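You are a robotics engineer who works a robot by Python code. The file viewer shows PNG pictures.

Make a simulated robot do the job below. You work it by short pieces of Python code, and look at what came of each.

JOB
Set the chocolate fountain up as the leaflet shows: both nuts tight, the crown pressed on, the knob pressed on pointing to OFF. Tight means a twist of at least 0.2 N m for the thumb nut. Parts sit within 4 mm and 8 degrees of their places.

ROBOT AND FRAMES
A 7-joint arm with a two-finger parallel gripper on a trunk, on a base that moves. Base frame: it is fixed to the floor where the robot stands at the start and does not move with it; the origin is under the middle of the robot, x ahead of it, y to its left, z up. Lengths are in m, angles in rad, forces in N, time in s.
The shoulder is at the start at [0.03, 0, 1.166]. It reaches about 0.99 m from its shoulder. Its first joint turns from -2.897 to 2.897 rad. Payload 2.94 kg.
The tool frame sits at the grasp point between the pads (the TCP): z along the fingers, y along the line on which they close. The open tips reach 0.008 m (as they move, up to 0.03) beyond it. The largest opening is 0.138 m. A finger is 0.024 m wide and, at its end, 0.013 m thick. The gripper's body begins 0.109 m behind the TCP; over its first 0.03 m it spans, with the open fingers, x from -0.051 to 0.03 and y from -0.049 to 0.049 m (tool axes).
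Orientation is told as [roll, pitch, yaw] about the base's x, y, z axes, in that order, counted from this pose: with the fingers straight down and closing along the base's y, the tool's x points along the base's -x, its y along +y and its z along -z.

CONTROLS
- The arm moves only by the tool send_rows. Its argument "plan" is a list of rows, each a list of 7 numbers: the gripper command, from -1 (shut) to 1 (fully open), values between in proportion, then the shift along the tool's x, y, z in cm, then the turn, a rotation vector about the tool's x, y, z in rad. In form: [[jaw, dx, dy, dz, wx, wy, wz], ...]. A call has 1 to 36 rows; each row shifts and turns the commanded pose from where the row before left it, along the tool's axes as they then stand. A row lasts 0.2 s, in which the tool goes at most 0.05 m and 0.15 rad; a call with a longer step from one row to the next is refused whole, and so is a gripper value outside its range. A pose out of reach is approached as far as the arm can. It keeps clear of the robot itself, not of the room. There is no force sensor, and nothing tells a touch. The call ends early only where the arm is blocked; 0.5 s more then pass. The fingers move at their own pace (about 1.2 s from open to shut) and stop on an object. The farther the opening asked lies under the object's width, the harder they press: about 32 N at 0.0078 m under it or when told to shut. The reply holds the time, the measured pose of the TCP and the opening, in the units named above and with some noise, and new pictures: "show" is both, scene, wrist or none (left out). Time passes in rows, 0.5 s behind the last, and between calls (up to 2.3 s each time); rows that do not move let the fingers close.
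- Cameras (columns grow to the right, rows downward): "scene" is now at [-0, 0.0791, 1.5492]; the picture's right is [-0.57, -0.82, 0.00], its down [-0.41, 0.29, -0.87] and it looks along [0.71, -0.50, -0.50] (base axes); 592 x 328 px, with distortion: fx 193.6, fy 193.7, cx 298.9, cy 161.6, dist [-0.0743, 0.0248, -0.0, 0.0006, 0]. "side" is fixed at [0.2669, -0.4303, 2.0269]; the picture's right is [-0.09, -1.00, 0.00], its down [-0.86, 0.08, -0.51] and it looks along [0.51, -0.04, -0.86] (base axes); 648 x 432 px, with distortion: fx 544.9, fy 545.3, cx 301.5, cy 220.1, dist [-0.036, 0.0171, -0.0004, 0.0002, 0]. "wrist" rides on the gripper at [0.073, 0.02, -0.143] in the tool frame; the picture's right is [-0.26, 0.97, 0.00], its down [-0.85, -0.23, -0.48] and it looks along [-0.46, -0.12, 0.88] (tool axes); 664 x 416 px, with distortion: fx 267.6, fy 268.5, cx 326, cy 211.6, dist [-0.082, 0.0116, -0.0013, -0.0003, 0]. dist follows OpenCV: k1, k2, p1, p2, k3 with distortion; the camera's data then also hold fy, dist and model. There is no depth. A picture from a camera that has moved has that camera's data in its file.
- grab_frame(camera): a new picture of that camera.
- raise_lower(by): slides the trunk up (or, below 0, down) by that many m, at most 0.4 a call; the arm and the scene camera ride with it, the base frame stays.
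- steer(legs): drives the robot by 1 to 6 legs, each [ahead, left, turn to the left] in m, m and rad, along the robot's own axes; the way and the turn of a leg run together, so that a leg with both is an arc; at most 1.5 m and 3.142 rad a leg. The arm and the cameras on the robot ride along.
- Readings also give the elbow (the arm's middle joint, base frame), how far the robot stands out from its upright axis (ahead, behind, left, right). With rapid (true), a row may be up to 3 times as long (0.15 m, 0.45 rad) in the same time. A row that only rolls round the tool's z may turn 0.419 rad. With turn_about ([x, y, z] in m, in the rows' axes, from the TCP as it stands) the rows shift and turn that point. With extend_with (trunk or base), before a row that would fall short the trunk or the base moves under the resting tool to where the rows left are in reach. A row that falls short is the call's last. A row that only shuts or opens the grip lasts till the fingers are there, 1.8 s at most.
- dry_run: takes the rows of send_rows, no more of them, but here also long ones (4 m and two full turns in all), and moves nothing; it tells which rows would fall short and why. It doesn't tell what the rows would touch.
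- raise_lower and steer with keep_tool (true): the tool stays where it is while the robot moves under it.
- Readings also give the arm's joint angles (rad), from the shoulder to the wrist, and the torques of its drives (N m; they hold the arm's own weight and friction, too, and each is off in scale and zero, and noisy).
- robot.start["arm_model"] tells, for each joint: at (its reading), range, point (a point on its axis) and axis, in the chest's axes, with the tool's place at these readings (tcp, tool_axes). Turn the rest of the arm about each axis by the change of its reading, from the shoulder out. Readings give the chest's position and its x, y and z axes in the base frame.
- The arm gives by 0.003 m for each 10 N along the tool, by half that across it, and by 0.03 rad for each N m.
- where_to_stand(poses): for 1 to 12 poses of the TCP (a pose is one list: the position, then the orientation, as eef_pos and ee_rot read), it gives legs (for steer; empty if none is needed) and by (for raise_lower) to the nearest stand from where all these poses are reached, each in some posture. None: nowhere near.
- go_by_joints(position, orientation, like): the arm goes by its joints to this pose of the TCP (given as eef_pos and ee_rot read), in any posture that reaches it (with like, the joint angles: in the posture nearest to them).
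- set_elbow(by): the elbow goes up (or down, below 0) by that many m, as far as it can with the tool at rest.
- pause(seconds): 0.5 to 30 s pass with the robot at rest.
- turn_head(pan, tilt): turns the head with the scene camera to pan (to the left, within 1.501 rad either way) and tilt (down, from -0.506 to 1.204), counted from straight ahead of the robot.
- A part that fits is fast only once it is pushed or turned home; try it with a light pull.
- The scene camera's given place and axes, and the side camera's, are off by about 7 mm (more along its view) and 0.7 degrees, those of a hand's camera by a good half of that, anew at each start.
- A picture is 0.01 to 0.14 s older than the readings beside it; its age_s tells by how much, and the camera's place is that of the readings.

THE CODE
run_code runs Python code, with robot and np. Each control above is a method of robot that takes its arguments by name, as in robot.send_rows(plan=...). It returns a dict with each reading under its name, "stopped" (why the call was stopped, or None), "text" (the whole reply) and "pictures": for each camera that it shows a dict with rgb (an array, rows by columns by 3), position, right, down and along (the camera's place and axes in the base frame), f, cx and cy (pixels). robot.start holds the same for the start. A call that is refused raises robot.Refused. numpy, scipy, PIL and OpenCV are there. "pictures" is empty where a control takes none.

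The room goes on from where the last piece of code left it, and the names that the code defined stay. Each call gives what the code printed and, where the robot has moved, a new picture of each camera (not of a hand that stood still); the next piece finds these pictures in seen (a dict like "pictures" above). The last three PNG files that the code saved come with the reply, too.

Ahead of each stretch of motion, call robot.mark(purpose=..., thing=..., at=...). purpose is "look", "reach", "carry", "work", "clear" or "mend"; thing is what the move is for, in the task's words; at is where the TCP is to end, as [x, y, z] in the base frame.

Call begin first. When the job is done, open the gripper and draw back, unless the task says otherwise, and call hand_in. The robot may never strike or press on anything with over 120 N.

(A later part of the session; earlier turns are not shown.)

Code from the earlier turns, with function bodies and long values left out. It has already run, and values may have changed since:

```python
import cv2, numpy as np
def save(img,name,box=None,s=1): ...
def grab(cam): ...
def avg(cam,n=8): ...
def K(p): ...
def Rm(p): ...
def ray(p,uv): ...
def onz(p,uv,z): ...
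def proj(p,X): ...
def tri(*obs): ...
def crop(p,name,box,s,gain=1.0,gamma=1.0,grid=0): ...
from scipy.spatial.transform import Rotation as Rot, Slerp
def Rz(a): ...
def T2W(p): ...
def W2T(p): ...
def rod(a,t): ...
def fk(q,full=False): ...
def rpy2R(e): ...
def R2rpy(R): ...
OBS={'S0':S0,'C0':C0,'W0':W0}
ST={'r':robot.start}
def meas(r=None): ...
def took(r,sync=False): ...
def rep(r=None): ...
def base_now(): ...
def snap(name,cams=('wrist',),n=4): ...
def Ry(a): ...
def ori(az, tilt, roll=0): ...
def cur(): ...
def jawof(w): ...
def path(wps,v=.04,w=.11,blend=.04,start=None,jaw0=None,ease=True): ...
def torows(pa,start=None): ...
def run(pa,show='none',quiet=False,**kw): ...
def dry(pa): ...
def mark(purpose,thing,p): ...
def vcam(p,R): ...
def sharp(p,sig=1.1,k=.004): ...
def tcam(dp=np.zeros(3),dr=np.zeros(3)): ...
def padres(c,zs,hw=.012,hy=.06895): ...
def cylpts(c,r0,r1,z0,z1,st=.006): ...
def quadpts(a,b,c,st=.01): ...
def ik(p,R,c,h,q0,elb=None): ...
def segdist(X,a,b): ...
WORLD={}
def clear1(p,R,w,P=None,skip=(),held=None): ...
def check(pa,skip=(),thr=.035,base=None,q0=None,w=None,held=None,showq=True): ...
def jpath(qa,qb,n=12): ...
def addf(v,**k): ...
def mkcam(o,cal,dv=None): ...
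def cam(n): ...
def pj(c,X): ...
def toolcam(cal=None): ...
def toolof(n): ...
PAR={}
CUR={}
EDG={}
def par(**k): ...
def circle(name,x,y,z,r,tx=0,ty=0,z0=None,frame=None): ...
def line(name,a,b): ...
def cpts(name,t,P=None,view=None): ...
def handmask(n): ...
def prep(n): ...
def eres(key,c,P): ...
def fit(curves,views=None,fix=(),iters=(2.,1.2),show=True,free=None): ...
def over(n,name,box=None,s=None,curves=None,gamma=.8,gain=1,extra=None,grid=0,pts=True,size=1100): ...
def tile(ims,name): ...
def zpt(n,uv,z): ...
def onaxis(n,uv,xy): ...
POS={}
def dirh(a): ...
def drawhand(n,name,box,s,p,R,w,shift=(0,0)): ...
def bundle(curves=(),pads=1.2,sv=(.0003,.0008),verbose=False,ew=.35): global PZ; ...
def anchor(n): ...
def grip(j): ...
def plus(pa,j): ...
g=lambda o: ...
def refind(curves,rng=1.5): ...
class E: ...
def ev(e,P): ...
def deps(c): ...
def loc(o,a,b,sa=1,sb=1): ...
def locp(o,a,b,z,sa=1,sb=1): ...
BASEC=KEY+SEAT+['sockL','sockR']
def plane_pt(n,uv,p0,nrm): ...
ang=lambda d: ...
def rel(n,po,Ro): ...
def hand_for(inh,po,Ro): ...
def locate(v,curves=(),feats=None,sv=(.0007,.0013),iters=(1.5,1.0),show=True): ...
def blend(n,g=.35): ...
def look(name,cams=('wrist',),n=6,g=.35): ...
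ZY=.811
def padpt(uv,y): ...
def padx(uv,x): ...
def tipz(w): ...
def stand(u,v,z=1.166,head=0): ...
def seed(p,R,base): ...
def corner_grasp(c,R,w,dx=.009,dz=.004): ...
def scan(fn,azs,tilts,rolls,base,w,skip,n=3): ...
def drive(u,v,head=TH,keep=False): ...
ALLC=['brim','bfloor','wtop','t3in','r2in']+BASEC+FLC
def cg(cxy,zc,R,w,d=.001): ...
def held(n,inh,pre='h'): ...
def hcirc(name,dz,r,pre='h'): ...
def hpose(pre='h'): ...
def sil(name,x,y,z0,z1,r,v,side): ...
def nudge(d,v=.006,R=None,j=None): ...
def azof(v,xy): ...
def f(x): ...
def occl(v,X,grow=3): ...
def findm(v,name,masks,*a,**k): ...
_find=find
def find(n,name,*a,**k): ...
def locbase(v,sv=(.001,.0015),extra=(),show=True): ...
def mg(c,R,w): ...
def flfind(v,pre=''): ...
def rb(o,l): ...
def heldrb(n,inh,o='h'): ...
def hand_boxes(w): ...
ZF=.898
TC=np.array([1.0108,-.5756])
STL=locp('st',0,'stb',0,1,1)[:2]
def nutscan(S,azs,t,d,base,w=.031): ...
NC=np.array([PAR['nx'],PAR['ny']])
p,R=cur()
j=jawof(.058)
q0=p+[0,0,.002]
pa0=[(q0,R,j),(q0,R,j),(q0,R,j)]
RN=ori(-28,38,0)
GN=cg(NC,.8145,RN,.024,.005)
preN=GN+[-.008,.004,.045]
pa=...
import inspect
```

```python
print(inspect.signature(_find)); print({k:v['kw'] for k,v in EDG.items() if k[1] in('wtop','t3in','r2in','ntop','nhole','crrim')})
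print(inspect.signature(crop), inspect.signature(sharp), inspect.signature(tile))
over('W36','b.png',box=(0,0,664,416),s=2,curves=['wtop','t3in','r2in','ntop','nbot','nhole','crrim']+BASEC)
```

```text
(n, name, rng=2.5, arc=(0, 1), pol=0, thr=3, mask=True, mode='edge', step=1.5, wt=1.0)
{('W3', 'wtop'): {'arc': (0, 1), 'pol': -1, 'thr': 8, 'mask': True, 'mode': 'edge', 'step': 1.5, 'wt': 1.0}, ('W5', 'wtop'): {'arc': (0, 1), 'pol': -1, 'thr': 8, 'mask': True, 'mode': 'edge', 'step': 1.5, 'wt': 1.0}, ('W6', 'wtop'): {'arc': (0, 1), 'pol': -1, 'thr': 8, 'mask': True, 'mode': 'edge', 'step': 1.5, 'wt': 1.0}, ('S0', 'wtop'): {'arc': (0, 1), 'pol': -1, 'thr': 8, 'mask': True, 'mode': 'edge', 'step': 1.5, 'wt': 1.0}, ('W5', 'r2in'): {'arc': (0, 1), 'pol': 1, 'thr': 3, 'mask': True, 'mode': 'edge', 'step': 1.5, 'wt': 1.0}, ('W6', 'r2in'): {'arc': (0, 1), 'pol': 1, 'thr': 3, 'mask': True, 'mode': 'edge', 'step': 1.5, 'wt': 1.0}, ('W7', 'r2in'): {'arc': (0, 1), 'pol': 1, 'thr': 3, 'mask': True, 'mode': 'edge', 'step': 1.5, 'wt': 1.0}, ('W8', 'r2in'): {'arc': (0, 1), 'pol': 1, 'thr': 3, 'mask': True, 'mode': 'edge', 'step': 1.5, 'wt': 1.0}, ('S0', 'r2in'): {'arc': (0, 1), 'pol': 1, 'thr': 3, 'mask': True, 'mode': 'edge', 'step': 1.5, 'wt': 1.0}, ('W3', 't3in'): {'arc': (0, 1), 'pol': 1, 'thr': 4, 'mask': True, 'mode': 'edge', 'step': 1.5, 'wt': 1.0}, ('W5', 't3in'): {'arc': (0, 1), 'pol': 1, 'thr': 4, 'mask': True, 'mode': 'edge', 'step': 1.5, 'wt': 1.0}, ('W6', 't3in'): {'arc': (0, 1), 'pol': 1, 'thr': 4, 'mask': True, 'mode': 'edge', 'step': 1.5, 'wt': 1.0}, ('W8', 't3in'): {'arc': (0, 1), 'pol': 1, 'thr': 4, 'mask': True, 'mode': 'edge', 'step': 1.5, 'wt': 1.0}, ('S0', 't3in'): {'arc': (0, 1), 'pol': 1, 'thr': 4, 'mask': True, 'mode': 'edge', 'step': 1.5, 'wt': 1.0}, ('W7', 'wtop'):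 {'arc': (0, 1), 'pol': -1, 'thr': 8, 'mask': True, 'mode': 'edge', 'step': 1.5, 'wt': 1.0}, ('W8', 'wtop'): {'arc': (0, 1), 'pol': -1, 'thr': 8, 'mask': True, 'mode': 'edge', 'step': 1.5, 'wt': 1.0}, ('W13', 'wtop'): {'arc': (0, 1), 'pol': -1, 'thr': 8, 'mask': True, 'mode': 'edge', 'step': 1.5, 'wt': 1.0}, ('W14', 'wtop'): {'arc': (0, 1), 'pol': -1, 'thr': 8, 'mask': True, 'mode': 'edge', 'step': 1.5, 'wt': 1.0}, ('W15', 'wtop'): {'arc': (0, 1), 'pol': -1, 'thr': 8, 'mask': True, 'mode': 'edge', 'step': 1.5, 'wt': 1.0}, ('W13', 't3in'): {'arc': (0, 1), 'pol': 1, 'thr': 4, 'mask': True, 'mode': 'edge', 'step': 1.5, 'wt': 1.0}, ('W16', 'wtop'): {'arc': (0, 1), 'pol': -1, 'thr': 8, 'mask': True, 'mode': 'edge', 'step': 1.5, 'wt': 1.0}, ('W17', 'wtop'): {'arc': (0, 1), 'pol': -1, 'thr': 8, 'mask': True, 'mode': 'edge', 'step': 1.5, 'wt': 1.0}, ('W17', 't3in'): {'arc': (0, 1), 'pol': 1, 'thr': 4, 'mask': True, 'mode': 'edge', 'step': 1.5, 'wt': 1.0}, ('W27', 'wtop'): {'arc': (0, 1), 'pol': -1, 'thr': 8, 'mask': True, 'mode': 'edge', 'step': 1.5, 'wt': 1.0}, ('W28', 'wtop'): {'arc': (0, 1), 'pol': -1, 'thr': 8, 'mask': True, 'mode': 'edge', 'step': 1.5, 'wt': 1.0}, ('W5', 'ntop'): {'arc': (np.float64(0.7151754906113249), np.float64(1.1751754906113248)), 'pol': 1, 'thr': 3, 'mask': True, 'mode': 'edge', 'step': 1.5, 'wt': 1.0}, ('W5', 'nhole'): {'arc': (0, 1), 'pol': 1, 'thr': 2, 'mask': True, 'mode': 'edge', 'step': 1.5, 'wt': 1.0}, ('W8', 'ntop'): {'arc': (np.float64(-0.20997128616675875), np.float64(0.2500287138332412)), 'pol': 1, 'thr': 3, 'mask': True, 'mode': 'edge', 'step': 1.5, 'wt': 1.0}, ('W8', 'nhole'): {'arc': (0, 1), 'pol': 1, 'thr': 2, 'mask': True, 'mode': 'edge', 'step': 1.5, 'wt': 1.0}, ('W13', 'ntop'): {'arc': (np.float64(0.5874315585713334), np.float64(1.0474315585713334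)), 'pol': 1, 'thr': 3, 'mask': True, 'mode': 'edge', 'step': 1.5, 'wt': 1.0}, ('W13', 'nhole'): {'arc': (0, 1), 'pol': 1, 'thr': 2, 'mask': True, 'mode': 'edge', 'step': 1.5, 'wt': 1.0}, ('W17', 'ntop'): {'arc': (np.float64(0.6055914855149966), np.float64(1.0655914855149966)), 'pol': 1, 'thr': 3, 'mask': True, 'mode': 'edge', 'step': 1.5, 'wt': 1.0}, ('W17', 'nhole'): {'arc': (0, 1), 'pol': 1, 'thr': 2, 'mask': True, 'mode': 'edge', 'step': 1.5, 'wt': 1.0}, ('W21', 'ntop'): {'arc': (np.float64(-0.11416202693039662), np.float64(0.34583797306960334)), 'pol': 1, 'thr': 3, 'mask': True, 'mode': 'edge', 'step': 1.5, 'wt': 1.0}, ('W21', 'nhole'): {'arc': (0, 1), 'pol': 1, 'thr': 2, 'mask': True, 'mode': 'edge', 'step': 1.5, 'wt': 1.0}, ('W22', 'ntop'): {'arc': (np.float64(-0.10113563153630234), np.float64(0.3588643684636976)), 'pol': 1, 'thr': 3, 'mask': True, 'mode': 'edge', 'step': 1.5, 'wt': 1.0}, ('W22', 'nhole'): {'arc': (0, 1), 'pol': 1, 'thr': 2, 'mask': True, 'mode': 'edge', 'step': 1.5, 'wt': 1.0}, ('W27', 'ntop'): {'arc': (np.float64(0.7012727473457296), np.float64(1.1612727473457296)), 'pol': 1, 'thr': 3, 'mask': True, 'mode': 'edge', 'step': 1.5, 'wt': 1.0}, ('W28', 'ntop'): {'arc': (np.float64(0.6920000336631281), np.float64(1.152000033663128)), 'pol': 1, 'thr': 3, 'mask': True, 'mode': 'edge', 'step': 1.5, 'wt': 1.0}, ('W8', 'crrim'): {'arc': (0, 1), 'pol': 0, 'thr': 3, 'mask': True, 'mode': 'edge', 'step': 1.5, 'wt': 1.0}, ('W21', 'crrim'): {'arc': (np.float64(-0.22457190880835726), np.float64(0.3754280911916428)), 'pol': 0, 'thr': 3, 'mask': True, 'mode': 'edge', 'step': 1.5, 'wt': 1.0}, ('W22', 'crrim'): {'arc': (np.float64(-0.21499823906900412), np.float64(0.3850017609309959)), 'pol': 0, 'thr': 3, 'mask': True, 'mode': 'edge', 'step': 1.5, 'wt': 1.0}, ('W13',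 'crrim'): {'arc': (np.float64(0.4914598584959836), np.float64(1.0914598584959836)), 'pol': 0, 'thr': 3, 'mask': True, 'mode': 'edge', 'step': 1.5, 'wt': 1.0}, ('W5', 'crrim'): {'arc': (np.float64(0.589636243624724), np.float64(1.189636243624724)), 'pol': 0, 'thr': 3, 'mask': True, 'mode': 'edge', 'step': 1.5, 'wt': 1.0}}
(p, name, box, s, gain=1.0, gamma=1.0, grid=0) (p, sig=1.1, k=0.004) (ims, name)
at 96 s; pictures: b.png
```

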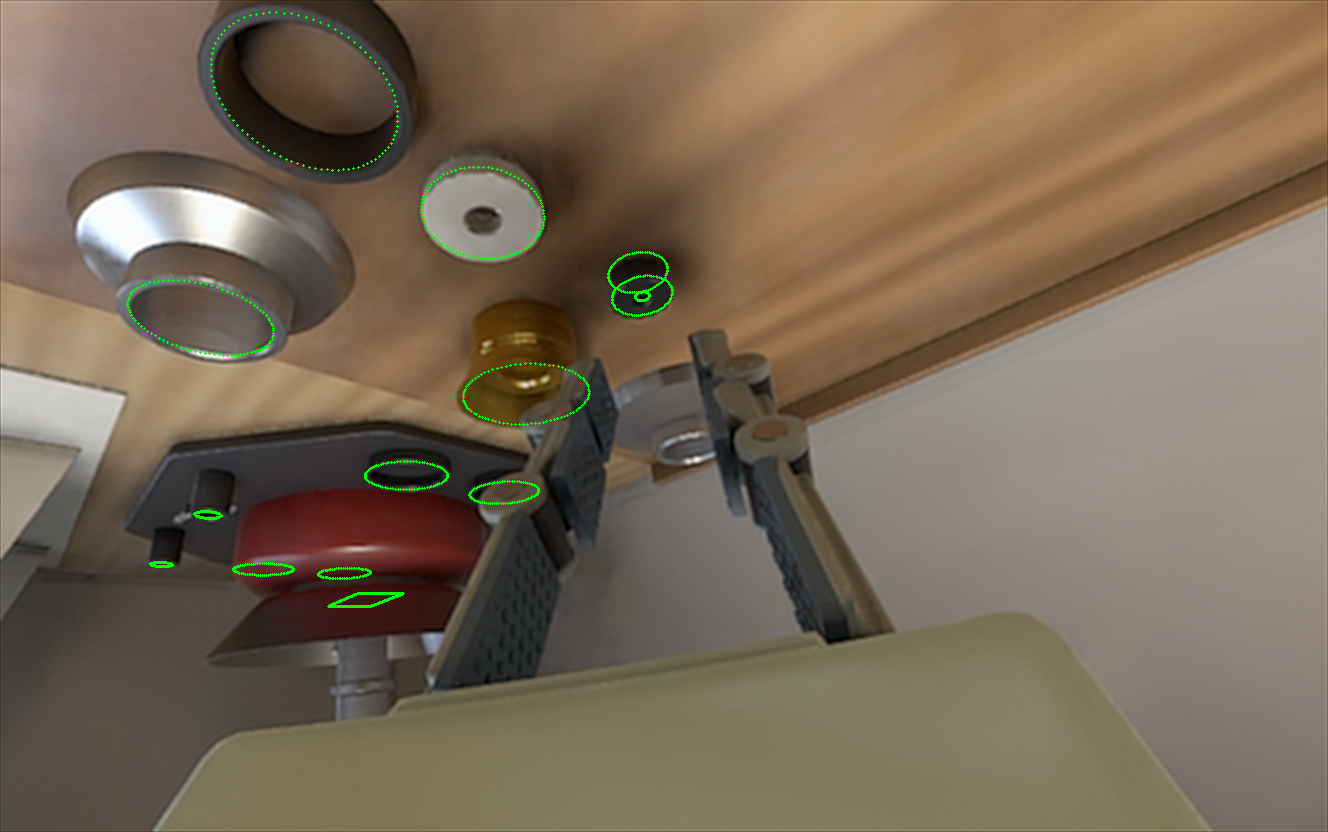

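```python
v='W36'
find(v,'wtop',3.0,pol=-1,thr=8); find(v,'t3in',2.5,pol=1,thr=4); find(v,'r2in',2.5,pol=1,thr=3)
for k in ['sockL','sockR']: find(v,k,2,pol=1,thr=.6)
find(v,'seatLF',2,pol=1,thr=.12,mode='ridge',wt=.7)
locate(v,ALLC,sv=(.0012,.002))
p,R=toolof(v); print(p,(p-cur()[0])*1e3,Rot.from_matrix(R@cur()[1].T).as_rotvec()*1e3, W2T(OBS[v]['tool'][0])); print(preN,GN,cur()[0])
over(v,'a.png',box=(290,110,350,175),curves=['ntop','nbot','nhole'],gamma=.5,gain=1.5)
crop({'rgbf':prep(v)},'b.png',(290,110,350,175),14,2.0,.55,5);
```

```text
W36 dv [-0.9  1.7 -0.3 -1.8 -0.5 -0. ] wtop:107,0.13 t3in:82,0.24 r2in:72,0.18 seatLF:61,0.35 sockL:18,0.39 sockR:11,0.28
[ 0.931  -0.1865  0.8891] [-1.0537  1.0033 -0.7562] [-1.8094 -0.0378 -1.5333] [ 0.9312 -0.1878  0.8904]
[ 0.9323 -0.1872  0.89  ] [ 0.9403 -0.1912  0.845 ] [ 0.932  -0.1875  0.8899]
at 96 s; pictures: a.png, b.png
```

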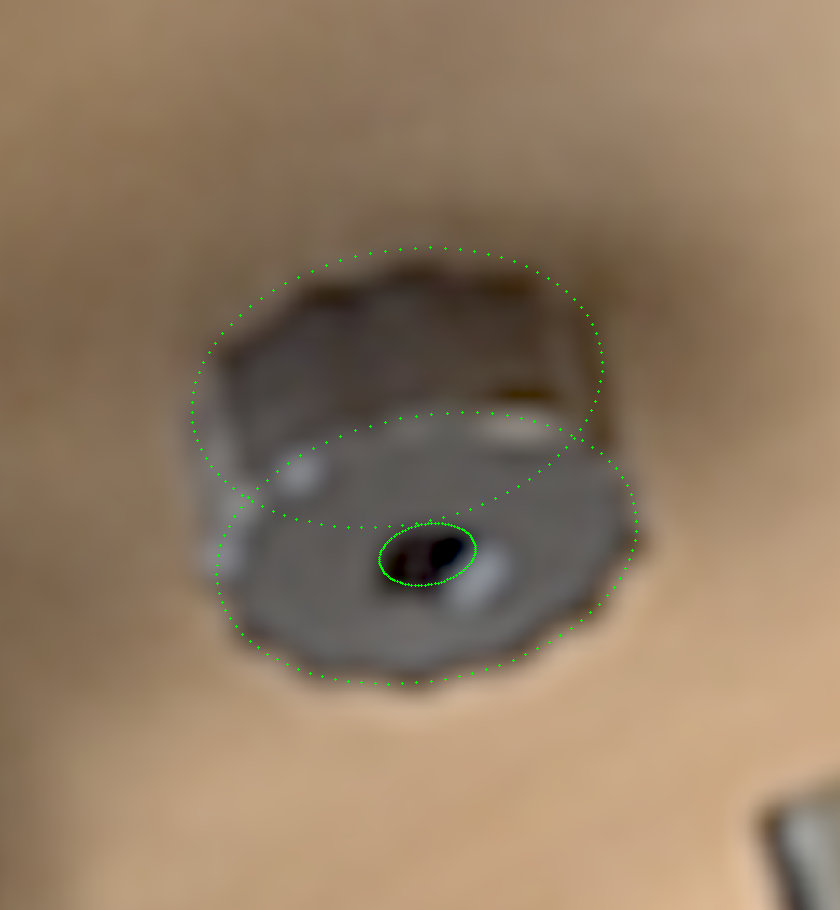

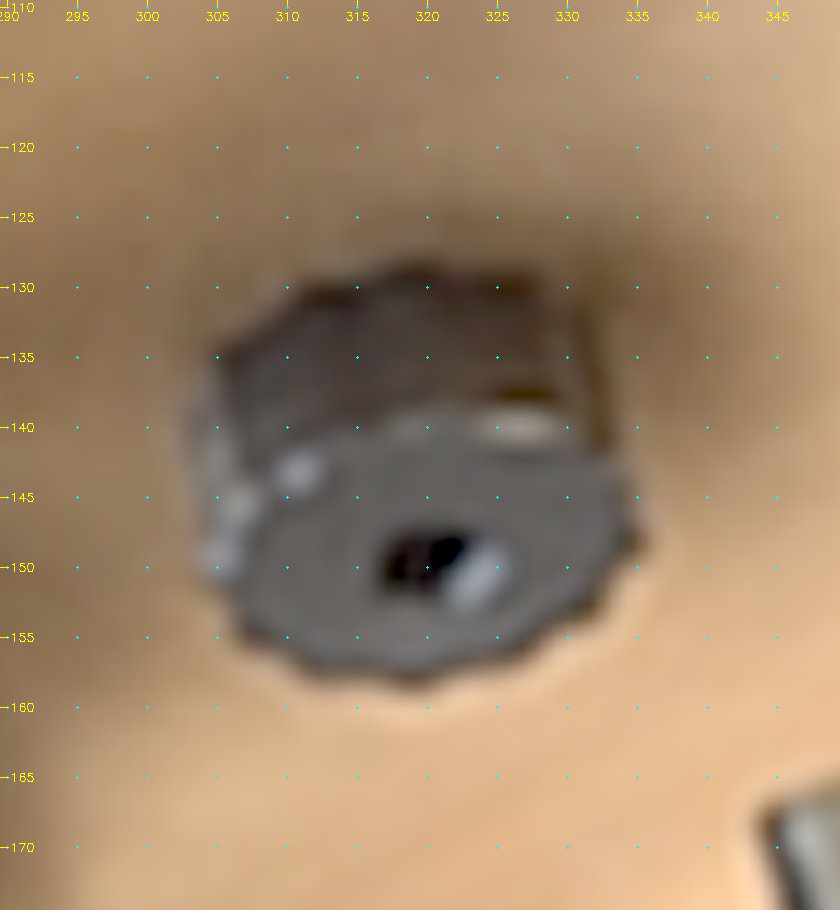

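```python
blend('W36',.5)
GN=cg(NC,.8148,RN,.024,.005)
j=jawof(.031)
pa=path([(GN+[0,0,.015]-.002*dirh(-28),RN,j,.02),(GN,RN,j,.008)])
check(pa,skip=('nut2',),thr=.02)
print(len(pa),ST['jaw'],j)
```

```text
rows 6 ik err 0.0002 reach 0.656 q [-0.77  1.27 -0.34  1.   -0.46  0.68  1.52] {'crown': (3, 'tip', 2), 'tray': (4, 'tip', 5), 'table': (15, 'tip', 5), 'white': (17, 'k1', 5)}
6 -0.5507246376811594 -0.5507246376811594
at 96 s; pictures: none, as the robot has not moved
```

```python
mark('reach','thumb nut',GN)
run(pa); look('37',g=0)
v='W37'
find(v,'wtop',3.0,pol=-1,thr=8); find(v,'t3in',2.5,pol=1,thr=4)
locate(v,ALLC,sv=(.0012,.002))
p,R=toolof(v); print(p,(p-cur()[0])*1e3)
over(v,'a.png',box=(260,130,410,250),curves=['ntop','nbot','nhole','crrim','wtop'],gamma=.6,gain=1.2);
```

```text
t 97.7 stopped None tcp(T) [ 0.9408 -0.1926  0.8443] err mm [ 0.5 -1.4 -1. ] rad [-0.     0.001  0.001] w 0.0313 
  q [-0.766, 1.271, -0.346, 0.995, -0.454, 0.681, 1.518] tau [0.55, -23.29, -3.08, -7.3, -0.67, -0.14, -0.04] chest [ 0.2301 -0.4802  1.1671] elbow [ 0.522  -0.2446  1.2436]
W37 tool [ 0.9415 -0.1908  0.8464] tool-cmd [1.3 0.4 1.1] [ 1.9  2.  -0.2]
W37 dv [-1.5  1.  -0.2 -3.8  3.9  3.8] wtop:116,0.35 t3in:82,0.35
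[ 0.9401 -0.1896  0.8461] [-0.2136  1.5571  0.7888]
at 98 s; pictures: scene, wrist, side, a.png
```

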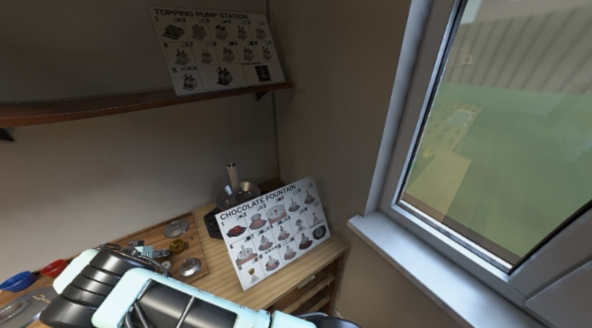

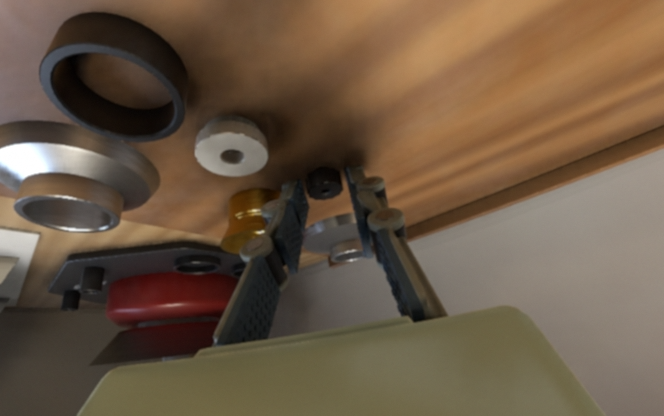

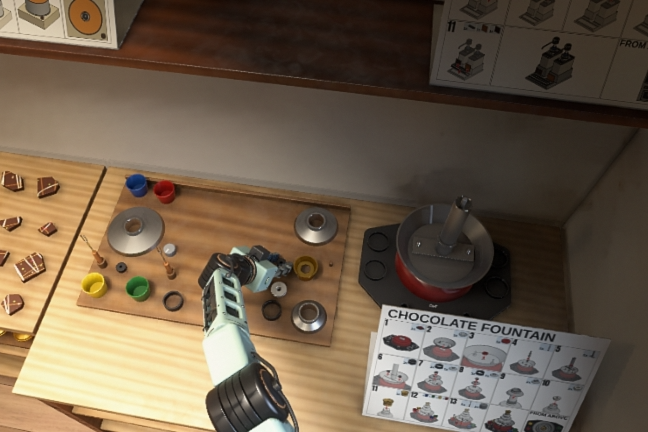

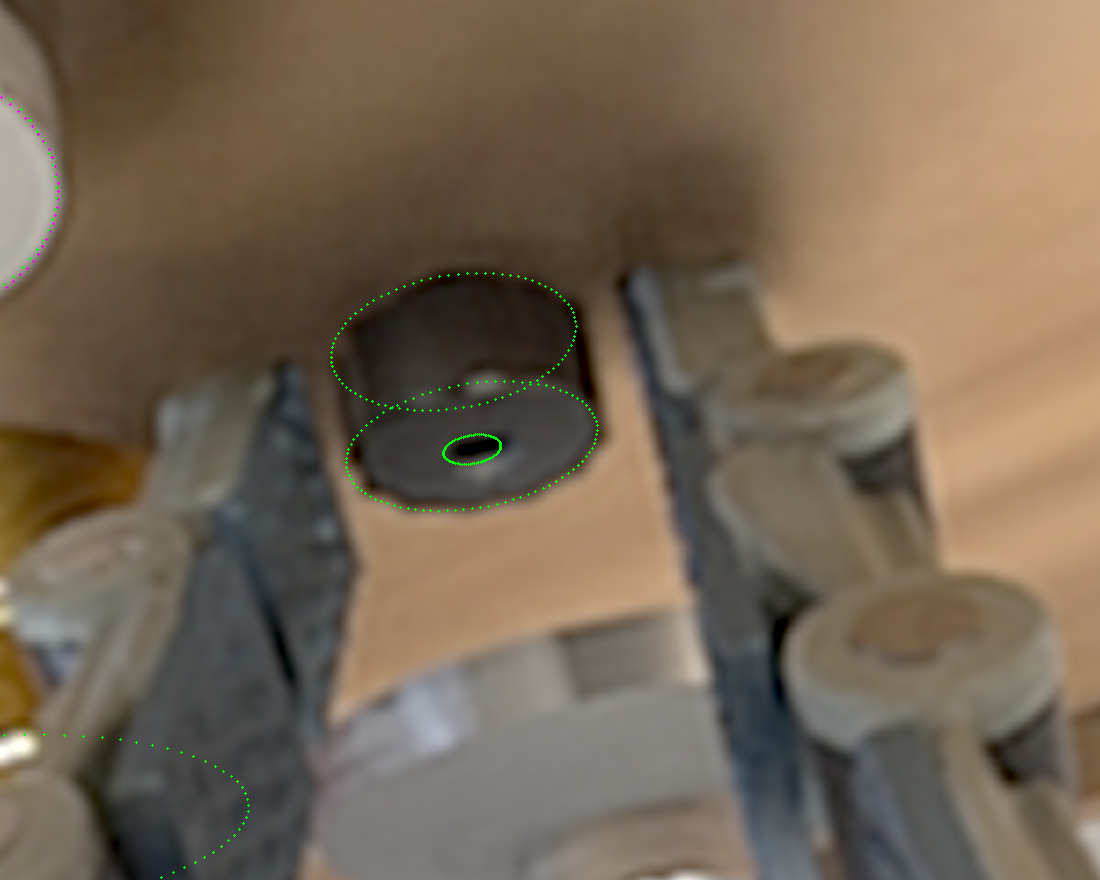

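```python
run(grip(-1)); look('38',g=0)
v='W38'
find(v,'wtop',3.0,pol=-1,thr=8); find(v,'t3in',2.5,pol=1,thr=4)
locate(v,ALLC,sv=(.0012,.002))
p,R=toolof(v); print(p,(p-cur()[0])*1e3)
over(v,'a.png',box=(285,150,365,215),curves=['ntop','nbot','nhole'],gamma=.6,gain=1.5);
print(CUR['ntop'],CUR['nbot'],CUR['nhole']); print({k:PAR[k] for k in PAR if k.startswith('n')})
```

```text
t 98.4 stopped None tcp(T) [ 0.9409 -0.1925  0.8442] err mm [ 0.6 -1.3 -1.1] rad [-0.     0.001  0.001] w 0.0252 
  q [-0.766, 1.271, -0.346, 0.995, -0.452, 0.681, 1.518] tau [0.51, -23.55, -3.07, -7.25, -0.68, -0.06, -0.08] chest [ 0.2301 -0.4802  1.1671] elbow [ 0.522  -0.2446  1.2436]
W38 tool [ 0.9415 -0.1908  0.8463] tool-cmd [1.2 0.4 1. ] [ 2.   2.  -0.3]
W38 dv [-1.6  1.1 -0.4 -3.7  3.6  3.6] wtop:118,0.25 t3in:87,0.45
[ 0.94   -0.1895  0.8458] [-0.2427  1.6766  0.5255]
{'t': 'c', 'a': ('nx', 'ny', 'nz', 'nr', 0, 0, 'nz'), 'frame': None} {'t': 'c', 'a': ('nx', 'ny', 'nbz', 'nr', 0, 0, 'nbz'), 'frame': None} {'t': 'c', 'a': ('nx', 'ny', 'nz', 'nh', 0, 0, 'nz'), 'frame': None}
{'nx': np.float64(0.9522876088058952), 'ny': np.float64(-0.1975704036518234), 'nz': np.float64(0.8270933123025426), 'nr': np.float64(0.012182761434615852), 'nbz': np.float64(0.8152338014244943), 'nh': np.float64(0.0027887842042022995)}
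at 98 s; pictures: scene, wrist, side, a.png
```

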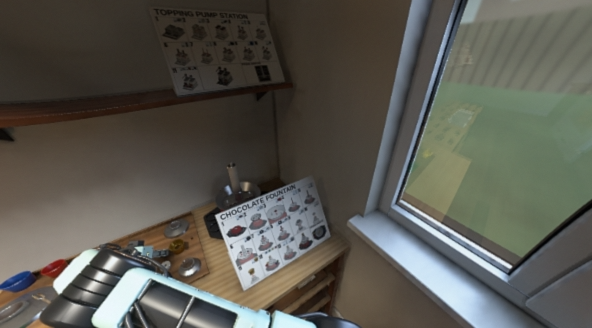

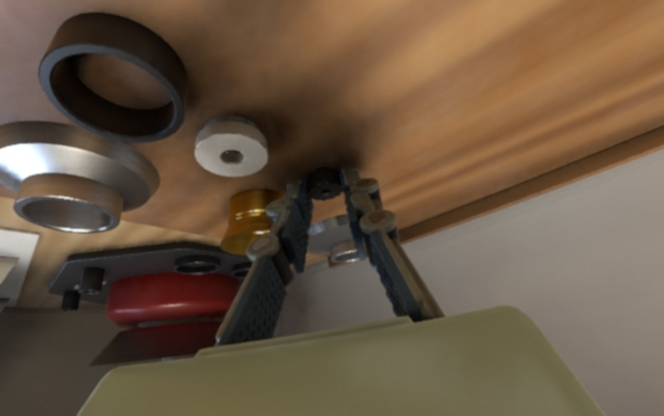

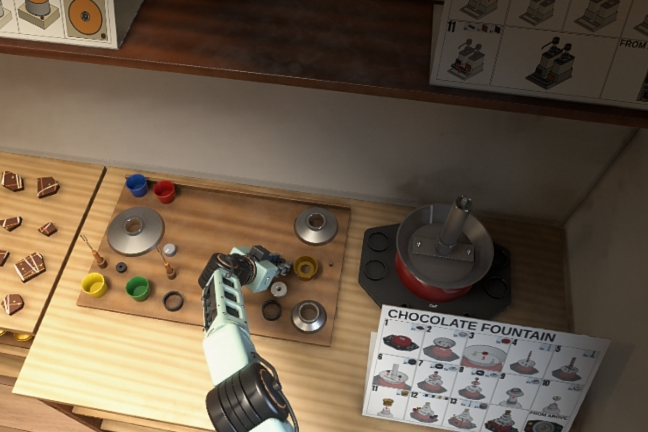

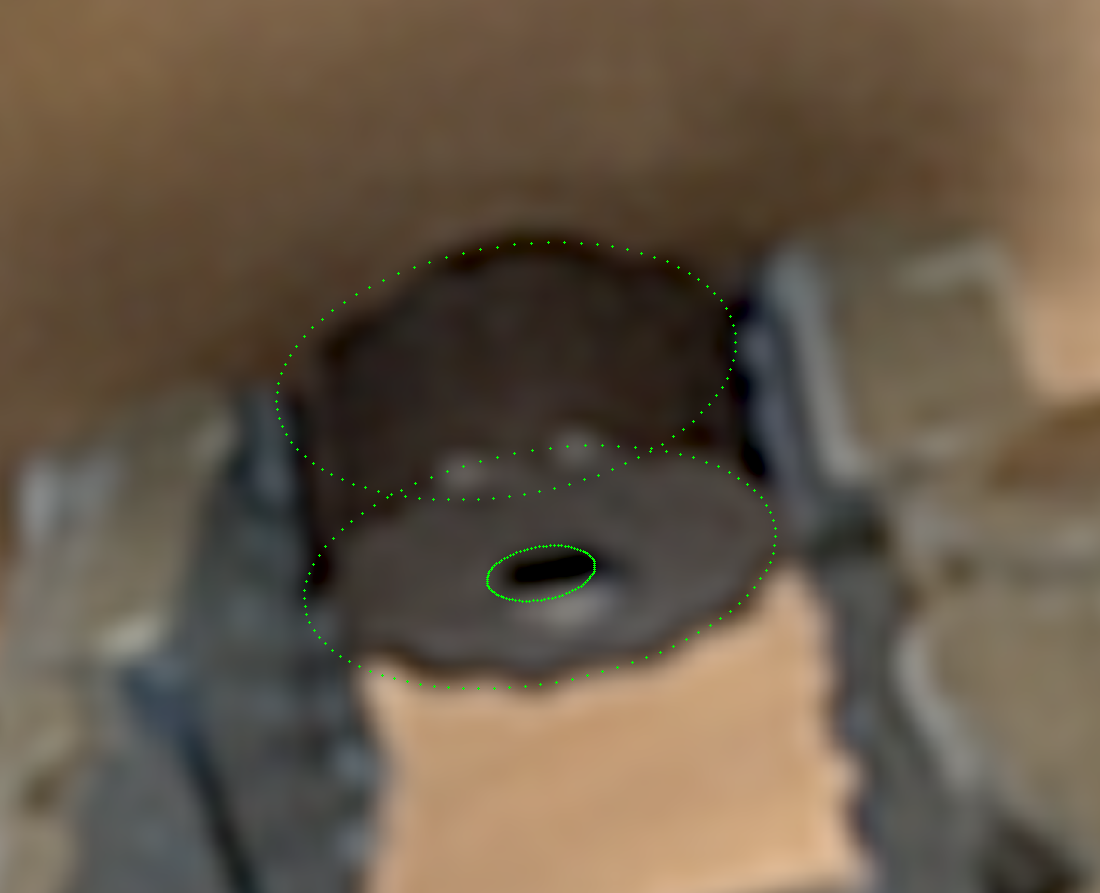

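```python
X=zpt('W38',(324.7,191.4),.8271); print(X)
inN=rel('W38',np.ravel(X),np.eye(3)); print(inN[0]*1e3)
p,R=toolof('W38')
hN=(cylpts(np.ravel(X),.0128,.0128,.8115,.8271)-p)@R
WORLD.pop('nut2',None)
def nutpose(S,ztop,az,inh=None,az0=-28):
    inh=inh or inN
    R=ori(az,38,0); return np.r_[S[:2],ztop]-R@inh[0],R
pH,RH=nutpose(STL,.9135+.0156+.008,-10)
print(pH)
p0,R0c=cur()
pa=path([(p0+[0,0,.035]-.003*dirh(-28),RN,-1,.02),(p0+[-.01,-.01,.10],RN,-1),(np.r_[pH[0]-.02,pH[1]+.14,1.0],ori(-18,38,0),-1),(pH+[0,.015,.02],RH,-1),(pH,RH,-1,.015)])
check(pa,w=.025,held=hN,thr=.03)
print(dry(pa))
nutscan(STL,[0,-5,-10,-20,-40,-60,-65,-70],38,.005,base_now())
```

```text
[ 0.953  -0.1974  0.8271]
[-0.478  -0.8327 24.0368]
[ 0.9964 -0.5134  0.9557]
rows 15 ik err 0.0001 reach 0.655 q [ 0.    0.84 -0.    1.48 -0.54  0.2   0.66] {'crown': (6, 'tip', 1), 'tray': (6, 'held', 0), 'studs': (10, 'held', 14), 'tube': (10, 'tip', 14), 'table': (17, 'held', 0), 'white': (22, 'k1', 0), 'flange': (23, 'held', 14), 'bowl': (24, 'tip', 14)}
every row is in reach
  az 0 r0.572 2.3:tube/k1 5.8:bowl/tip 36.9:base/tip [ 0.1  0.9  0.1  1.5 -0.   0.1 -0.1]
  az -5 r0.572 3.3:tube/k1 6.0:bowl/tip 37.0:base/tip [-0.   0.9 -0.1  1.5  0.   0.1  0.1]
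  az -10 r0.573 4.8:tube/k1 5.5:bowl/tip 36.8:base/tip [-0.1  0.9 -0.2  1.5  0.   0.1  0.2]
  az -20 r0.582 5.7:bowl/tip 8.5:tube/tip 36.1:base/tip [-0.3  0.9 -0.4  1.4  0.   0.2  0.5]
  az -40 r0.618 7.9:bowl/tip 9.9:tube/tip 34.6:base/tip [-0.5  1.1 -0.6  1.2  0.1  0.5  0.9]
  az -60 r0.672 11.2:bowl/tip 17.6:tube/tip 33.8:base/tip [-0.5  1.3 -0.7  0.9  0.1  0.9  1.3]
  az -65 r0.687 12.3:bowl/k1 20.0:tube/tip 33.8:base/tip [-0.4  1.3 -0.8  0.7  0.1  1.   1.4]
  az -70 r0.702 12.9:bowl/k1 22.0:tube/tip 33.7:base/tip [-0.4  1.4 -0.8  0.5  0.1  1.2  1.4]
at 98 s; pictures: scene, wrist, side
```

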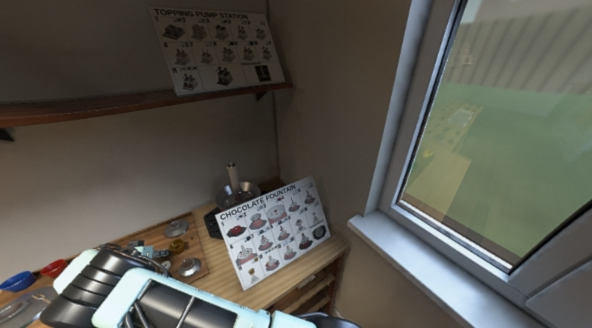

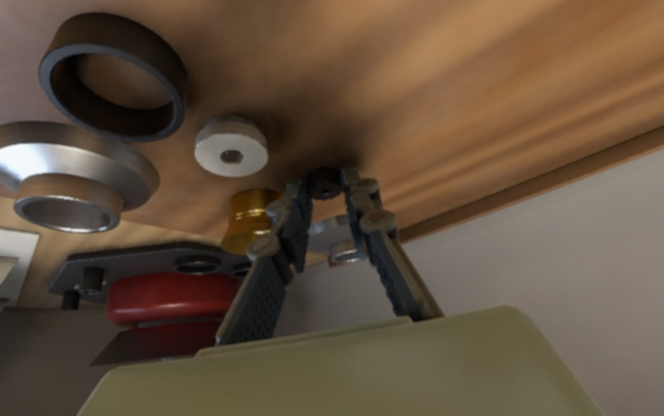

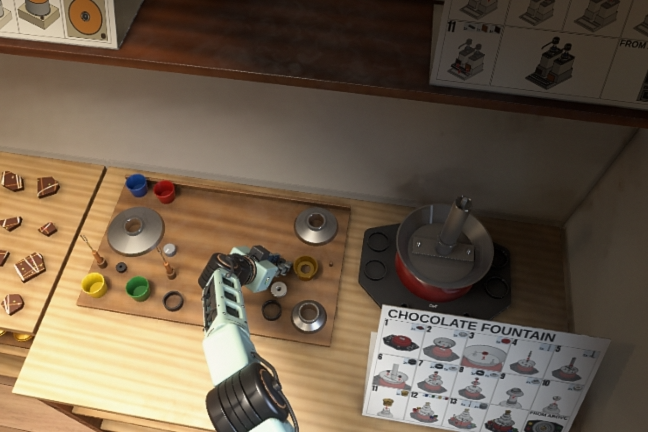

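```python
mark('carry','thumb nut',pH)
pa=path([(p0+[0,0,.035]-.003*dirh(-28),RN,-1,.015),(p0+[-.01,-.01,.10],RN,-1),(np.r_[pH[0]-.02,pH[1]+.14,1.0],ori(-18,38,0),-1),(pH+[0,.015,.02],RH,-1),(pH,RH,-1,.012)],v=.035)
run(pa); look('39',g=0)
v='W39'
over(v,'a.png',box=(200,100,440,270),curves=['stopL','stopR','Brim','Bfloor'],gamma=.7,gain=1.1);
over(v,'b.png',box=(285,130,365,215),curves=['stopL'],gamma=.6,gain=1.3);
print(CUR['stopL'],[k for k in CUR])
```

```text
t 102.3 stopped None tcp(T) [ 0.9985 -0.5137  0.9532] err mm [ 2.1 -0.3 -2.5] rad [ 0.002  0.001 -0.003] w 0.0252 
  q [0.01, 0.848, 0.005, 1.464, -0.548, 0.206, 0.672] tau [0.2, -21.6, 0.27, -7.7, -0.16, -0.88, -0.08] chest [ 0.2305 -0.4815  1.1677] elbow [ 0.5528 -0.4841  1.3811]
W39 tool [ 0.9965 -0.5159  0.9536] tool-cmd [ 0.1 -2.5 -2.2] [ 0.9  2.1 -3.6]
{'t': 'c', 'a': (<E object at 0x7fa566173a10>, <E object at 0x7fa566170dd0>, 'stz', 'str_', 0, 0, 'stz'), 'frame': None} ['brim', 'bfloor', 't3rim', 't3hub', 't2rim', 't2hub', 'wtop', 'r2top', 'stop', 'brin', 'hrim', 'hfloor', 'r2in', 't3in', 'crrim', 'sockL', 'sockR', 'seatLF', 'seatLB', 'seatRF', 'seatRB', 'kFLkFR', 'kFRkBR', 'kBRkBL', 'kBLkFL', 'flF', 'flB', 'flE', 'flR', 'flL', 'h7rim', 'h7floor', 'flE2', 'sin', 'sbot', 'hs1', 'hs0', 'hsi1', 'hsi0', 'Brim', 'Bfloor', 'spL', 'spR', 'atop', 'abot', 'aW31', 'aW3-1', 'aW51', 'aW5-1', 'aW131', 'aW13-1', 'aW141', 'aW14-1', 'aW171', 'aW17-1', 'hab', 'sf0', 'sf1', 'shT', 'shB', 'post0L', 'post1L', 'stopL', 'post0R', 'post1R', 'stopR', 'a2top', 'uW271', 'uW27-1', 'uW141', 'uW14-1', 'utop', 'utin', 'ucol', 'uW281', 'uW28-1', 'hflF', 'hflB', 'hflE', 'hflE2', 'hflL', 'hflR', 'b1', 'b-1', 'ntop', 'nbot', 'nhole', 'vtop']
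at 102 s; pictures: scene, wrist, side, a.png, b.png
```

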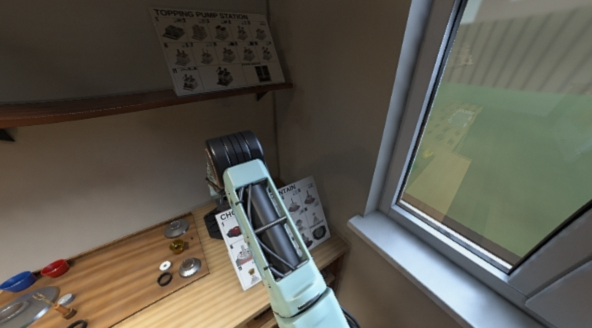

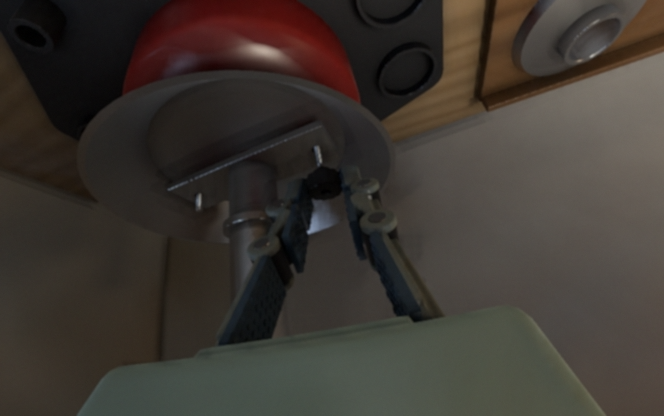

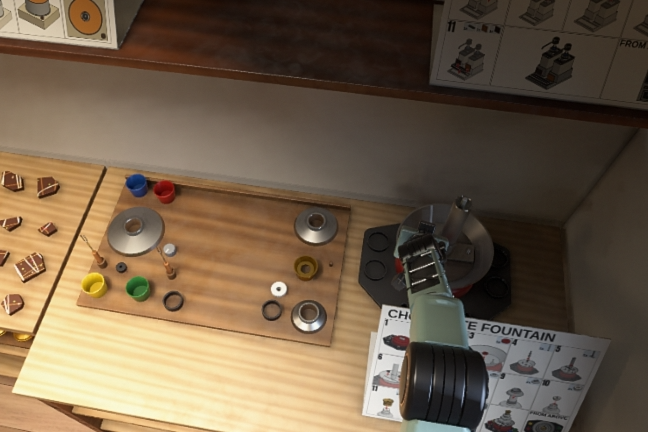

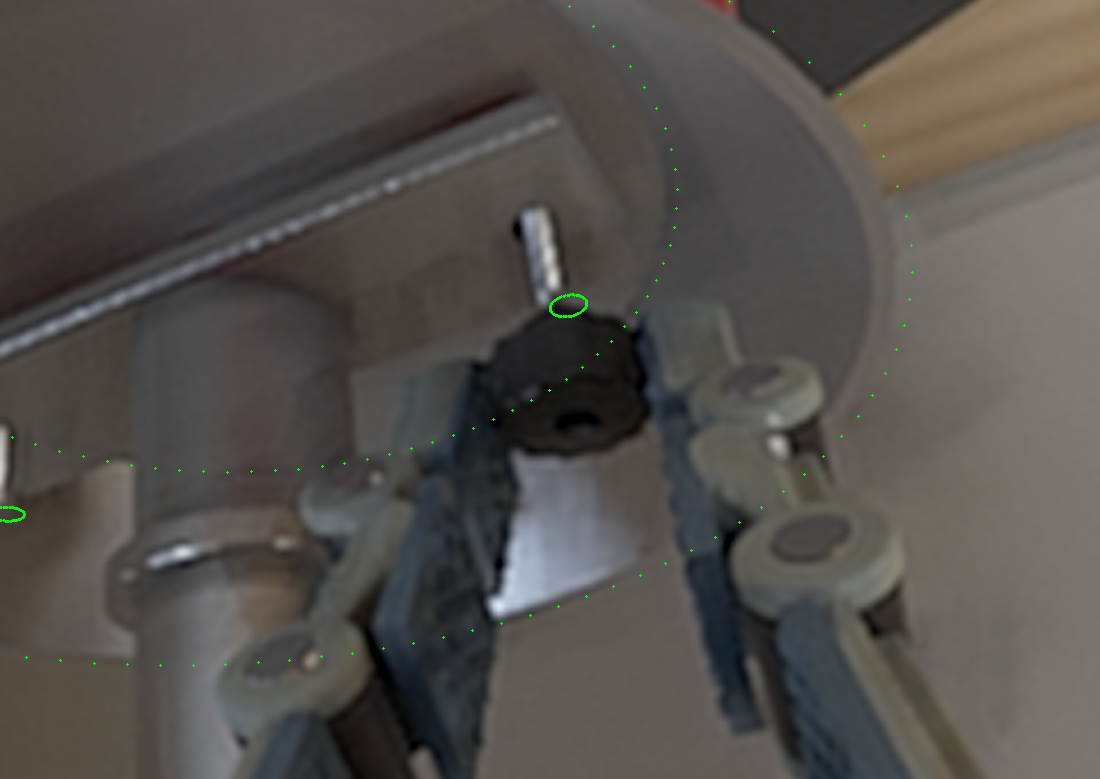

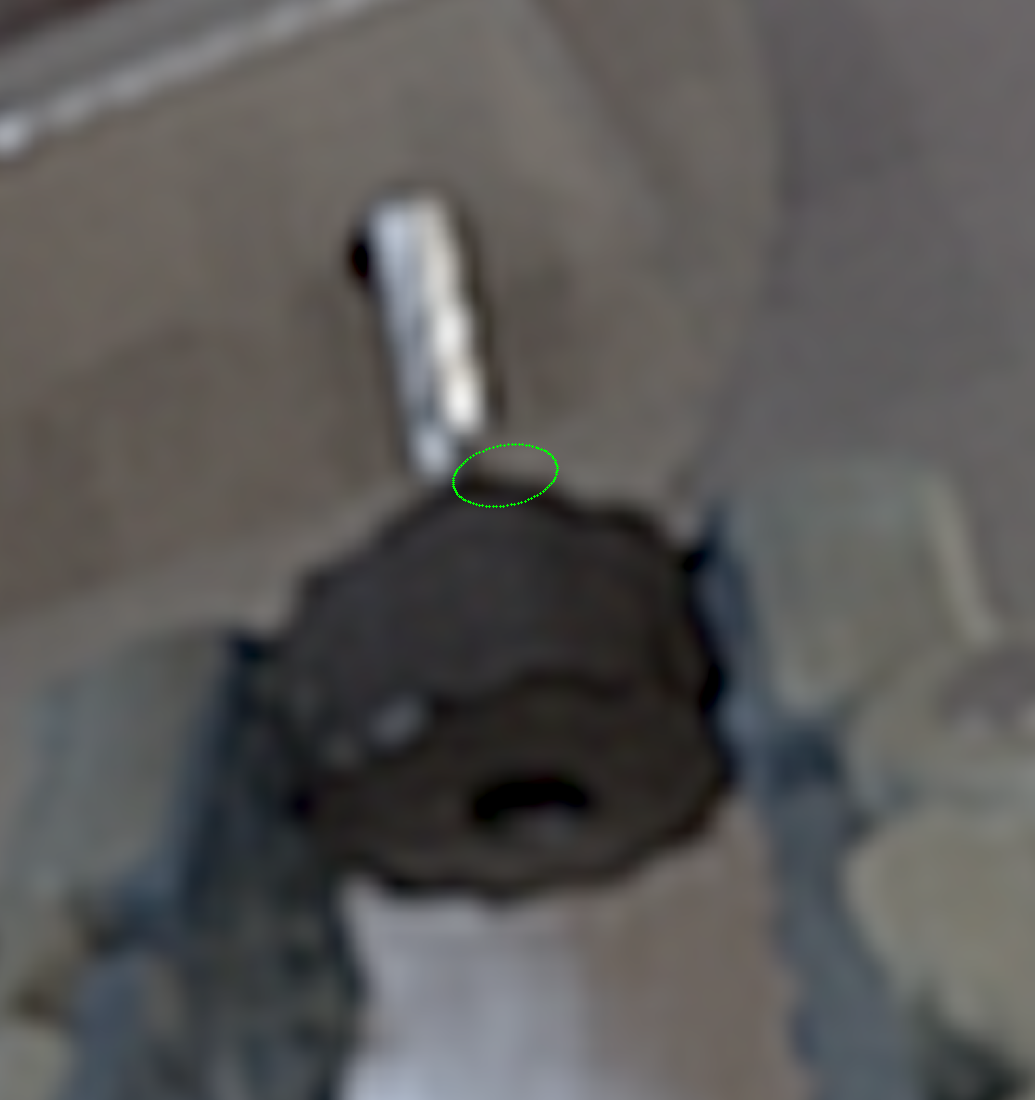

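```python
v='W39'
print({k:e['kw'] for k,e in EDG.items() if k[1] in('Brim','Bfloor') and k[0] in('W33','W34','W35','W32','W31','W25')})
find(v,'Brim',6,pol=0,thr=3)
for k in ['seatLB','seatLF']: find(v,k,5,pol=1,thr=.12,mode='ridge',wt=.7)
find(v,'sockR',5,pol=1,thr=.6)
locate(v,['Brim']+BASEC,sv=(.002,.003),iters=(3,1.5,1))
p,R=toolof(v); print(p,(p-cur()[0])*1e3,Rot.from_matrix(R@cur()[1].T).as_rotvec()*1e3)
over(v,'a.png',box=(0,0,460,260),curves=['Brim','Bfloor','stopL','stopR']+BASEC,gamma=.7,gain=1.1,size=1400);
```

```text
{('W25', 'Brim'): {'arc': (0, 1), 'pol': 0, 'thr': 0.8, 'mask': True, 'mode': 'edge', 'step': 1.5, 'wt': 1.0}, ('W25', 'Bfloor'): {'arc': (0, 1), 'pol': 0, 'thr': 0.4, 'mask': True, 'mode': 'edge', 'step': 1.5, 'wt': 1.0}}
W39 dv [ 0.4  2.5  0.8  0.4 -0.9 -1.9] Brim:61,0.16 seatLF:42,0.34 seatLB:104,0.43 sockR:50,0.26
[ 0.9969 -0.5137  0.9545] [ 0.4629 -0.2566 -1.2722] [ 1.297   1.2011 -5.4706]
at 102 s; pictures: a.png
```

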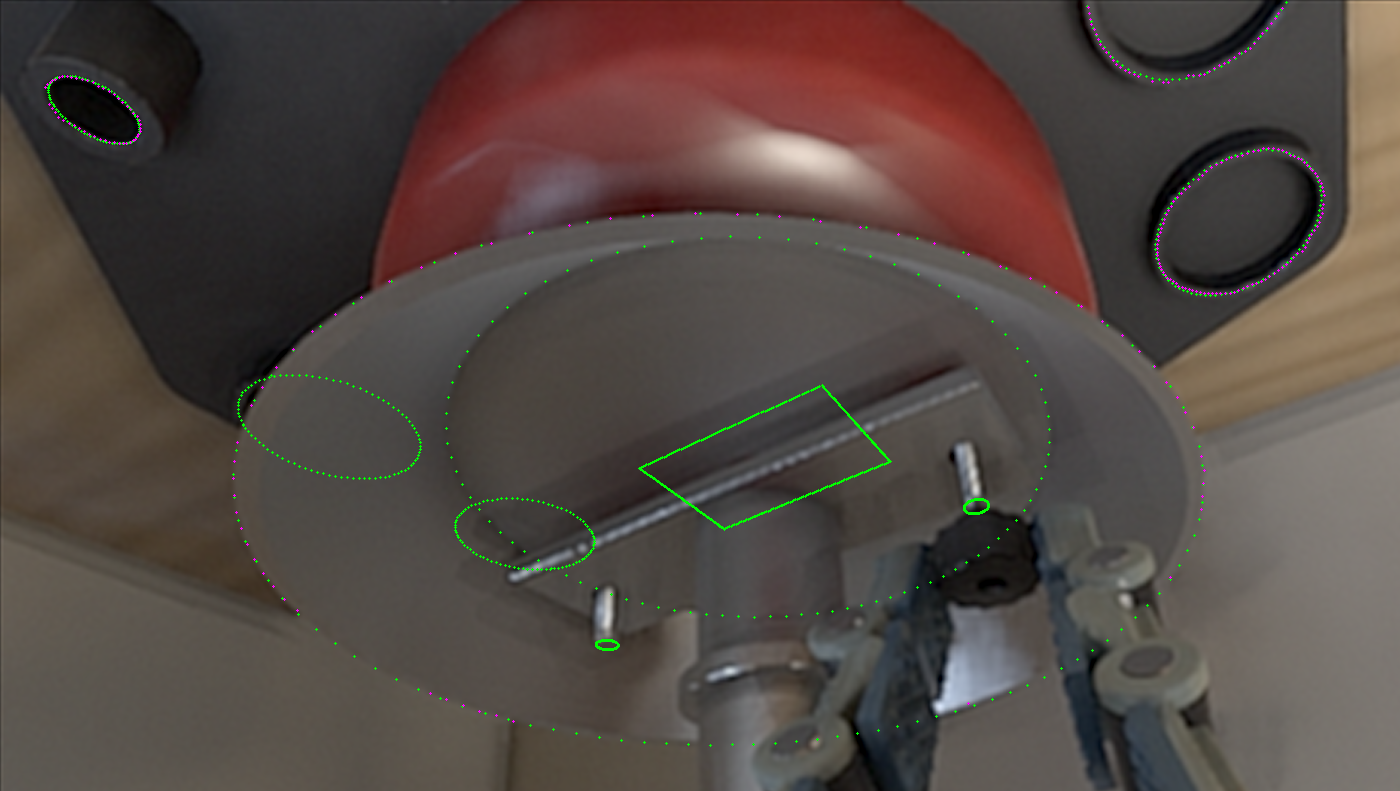

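```python
def ring(c,r,n=60,R=np.eye(3)):
    t=np.linspace(0,2*np.pi,n); return np.array(c)+np.c_[r*np.cos(t),r*np.sin(t),0*t]@R.T
def nutov(v,inh,S,name,box=(295,135,355,205),h=.012,gain=1.6):
    p,R=toolof(v); c=p+R@inh[0]; Rn=R@inh[1]
    ex=[ring(c,.0127,R=Rn),ring(c,.003,30,Rn),ring(c-Rn[:,2]*h,.0127,R=Rn),ring(np.r_[S[:2],.9135],.003,30),ring(np.r_[S[:2],ZF],.003,30),np.linspace(np.r_[S[:2],ZF],np.r_[S[:2],.945],40)]
    over(v,name,box=box,curves=[],extra=ex,gamma=.6,gain=gain,grid=5)
    print(v,'nut top',c,'off mm',((c[:2]-np.array(S[:2]))*1e3).round(1),'tilt',np.degrees(np.arccos(Rn[2,2])).round(2)); return c
nutov('W39',inN,STL,'a.png')
crop({'rgbf':sharp(OBS['W39']) if False else prep('W39')},'b.png',(295,135,355,205),15,2.5,.7,5);
```

```text
W39 nut top [ 1.0116 -0.5172  0.9358] off mm [ 0.4 -0.3] tilt 0.34
at 102 s; pictures: a.png, b.png
```

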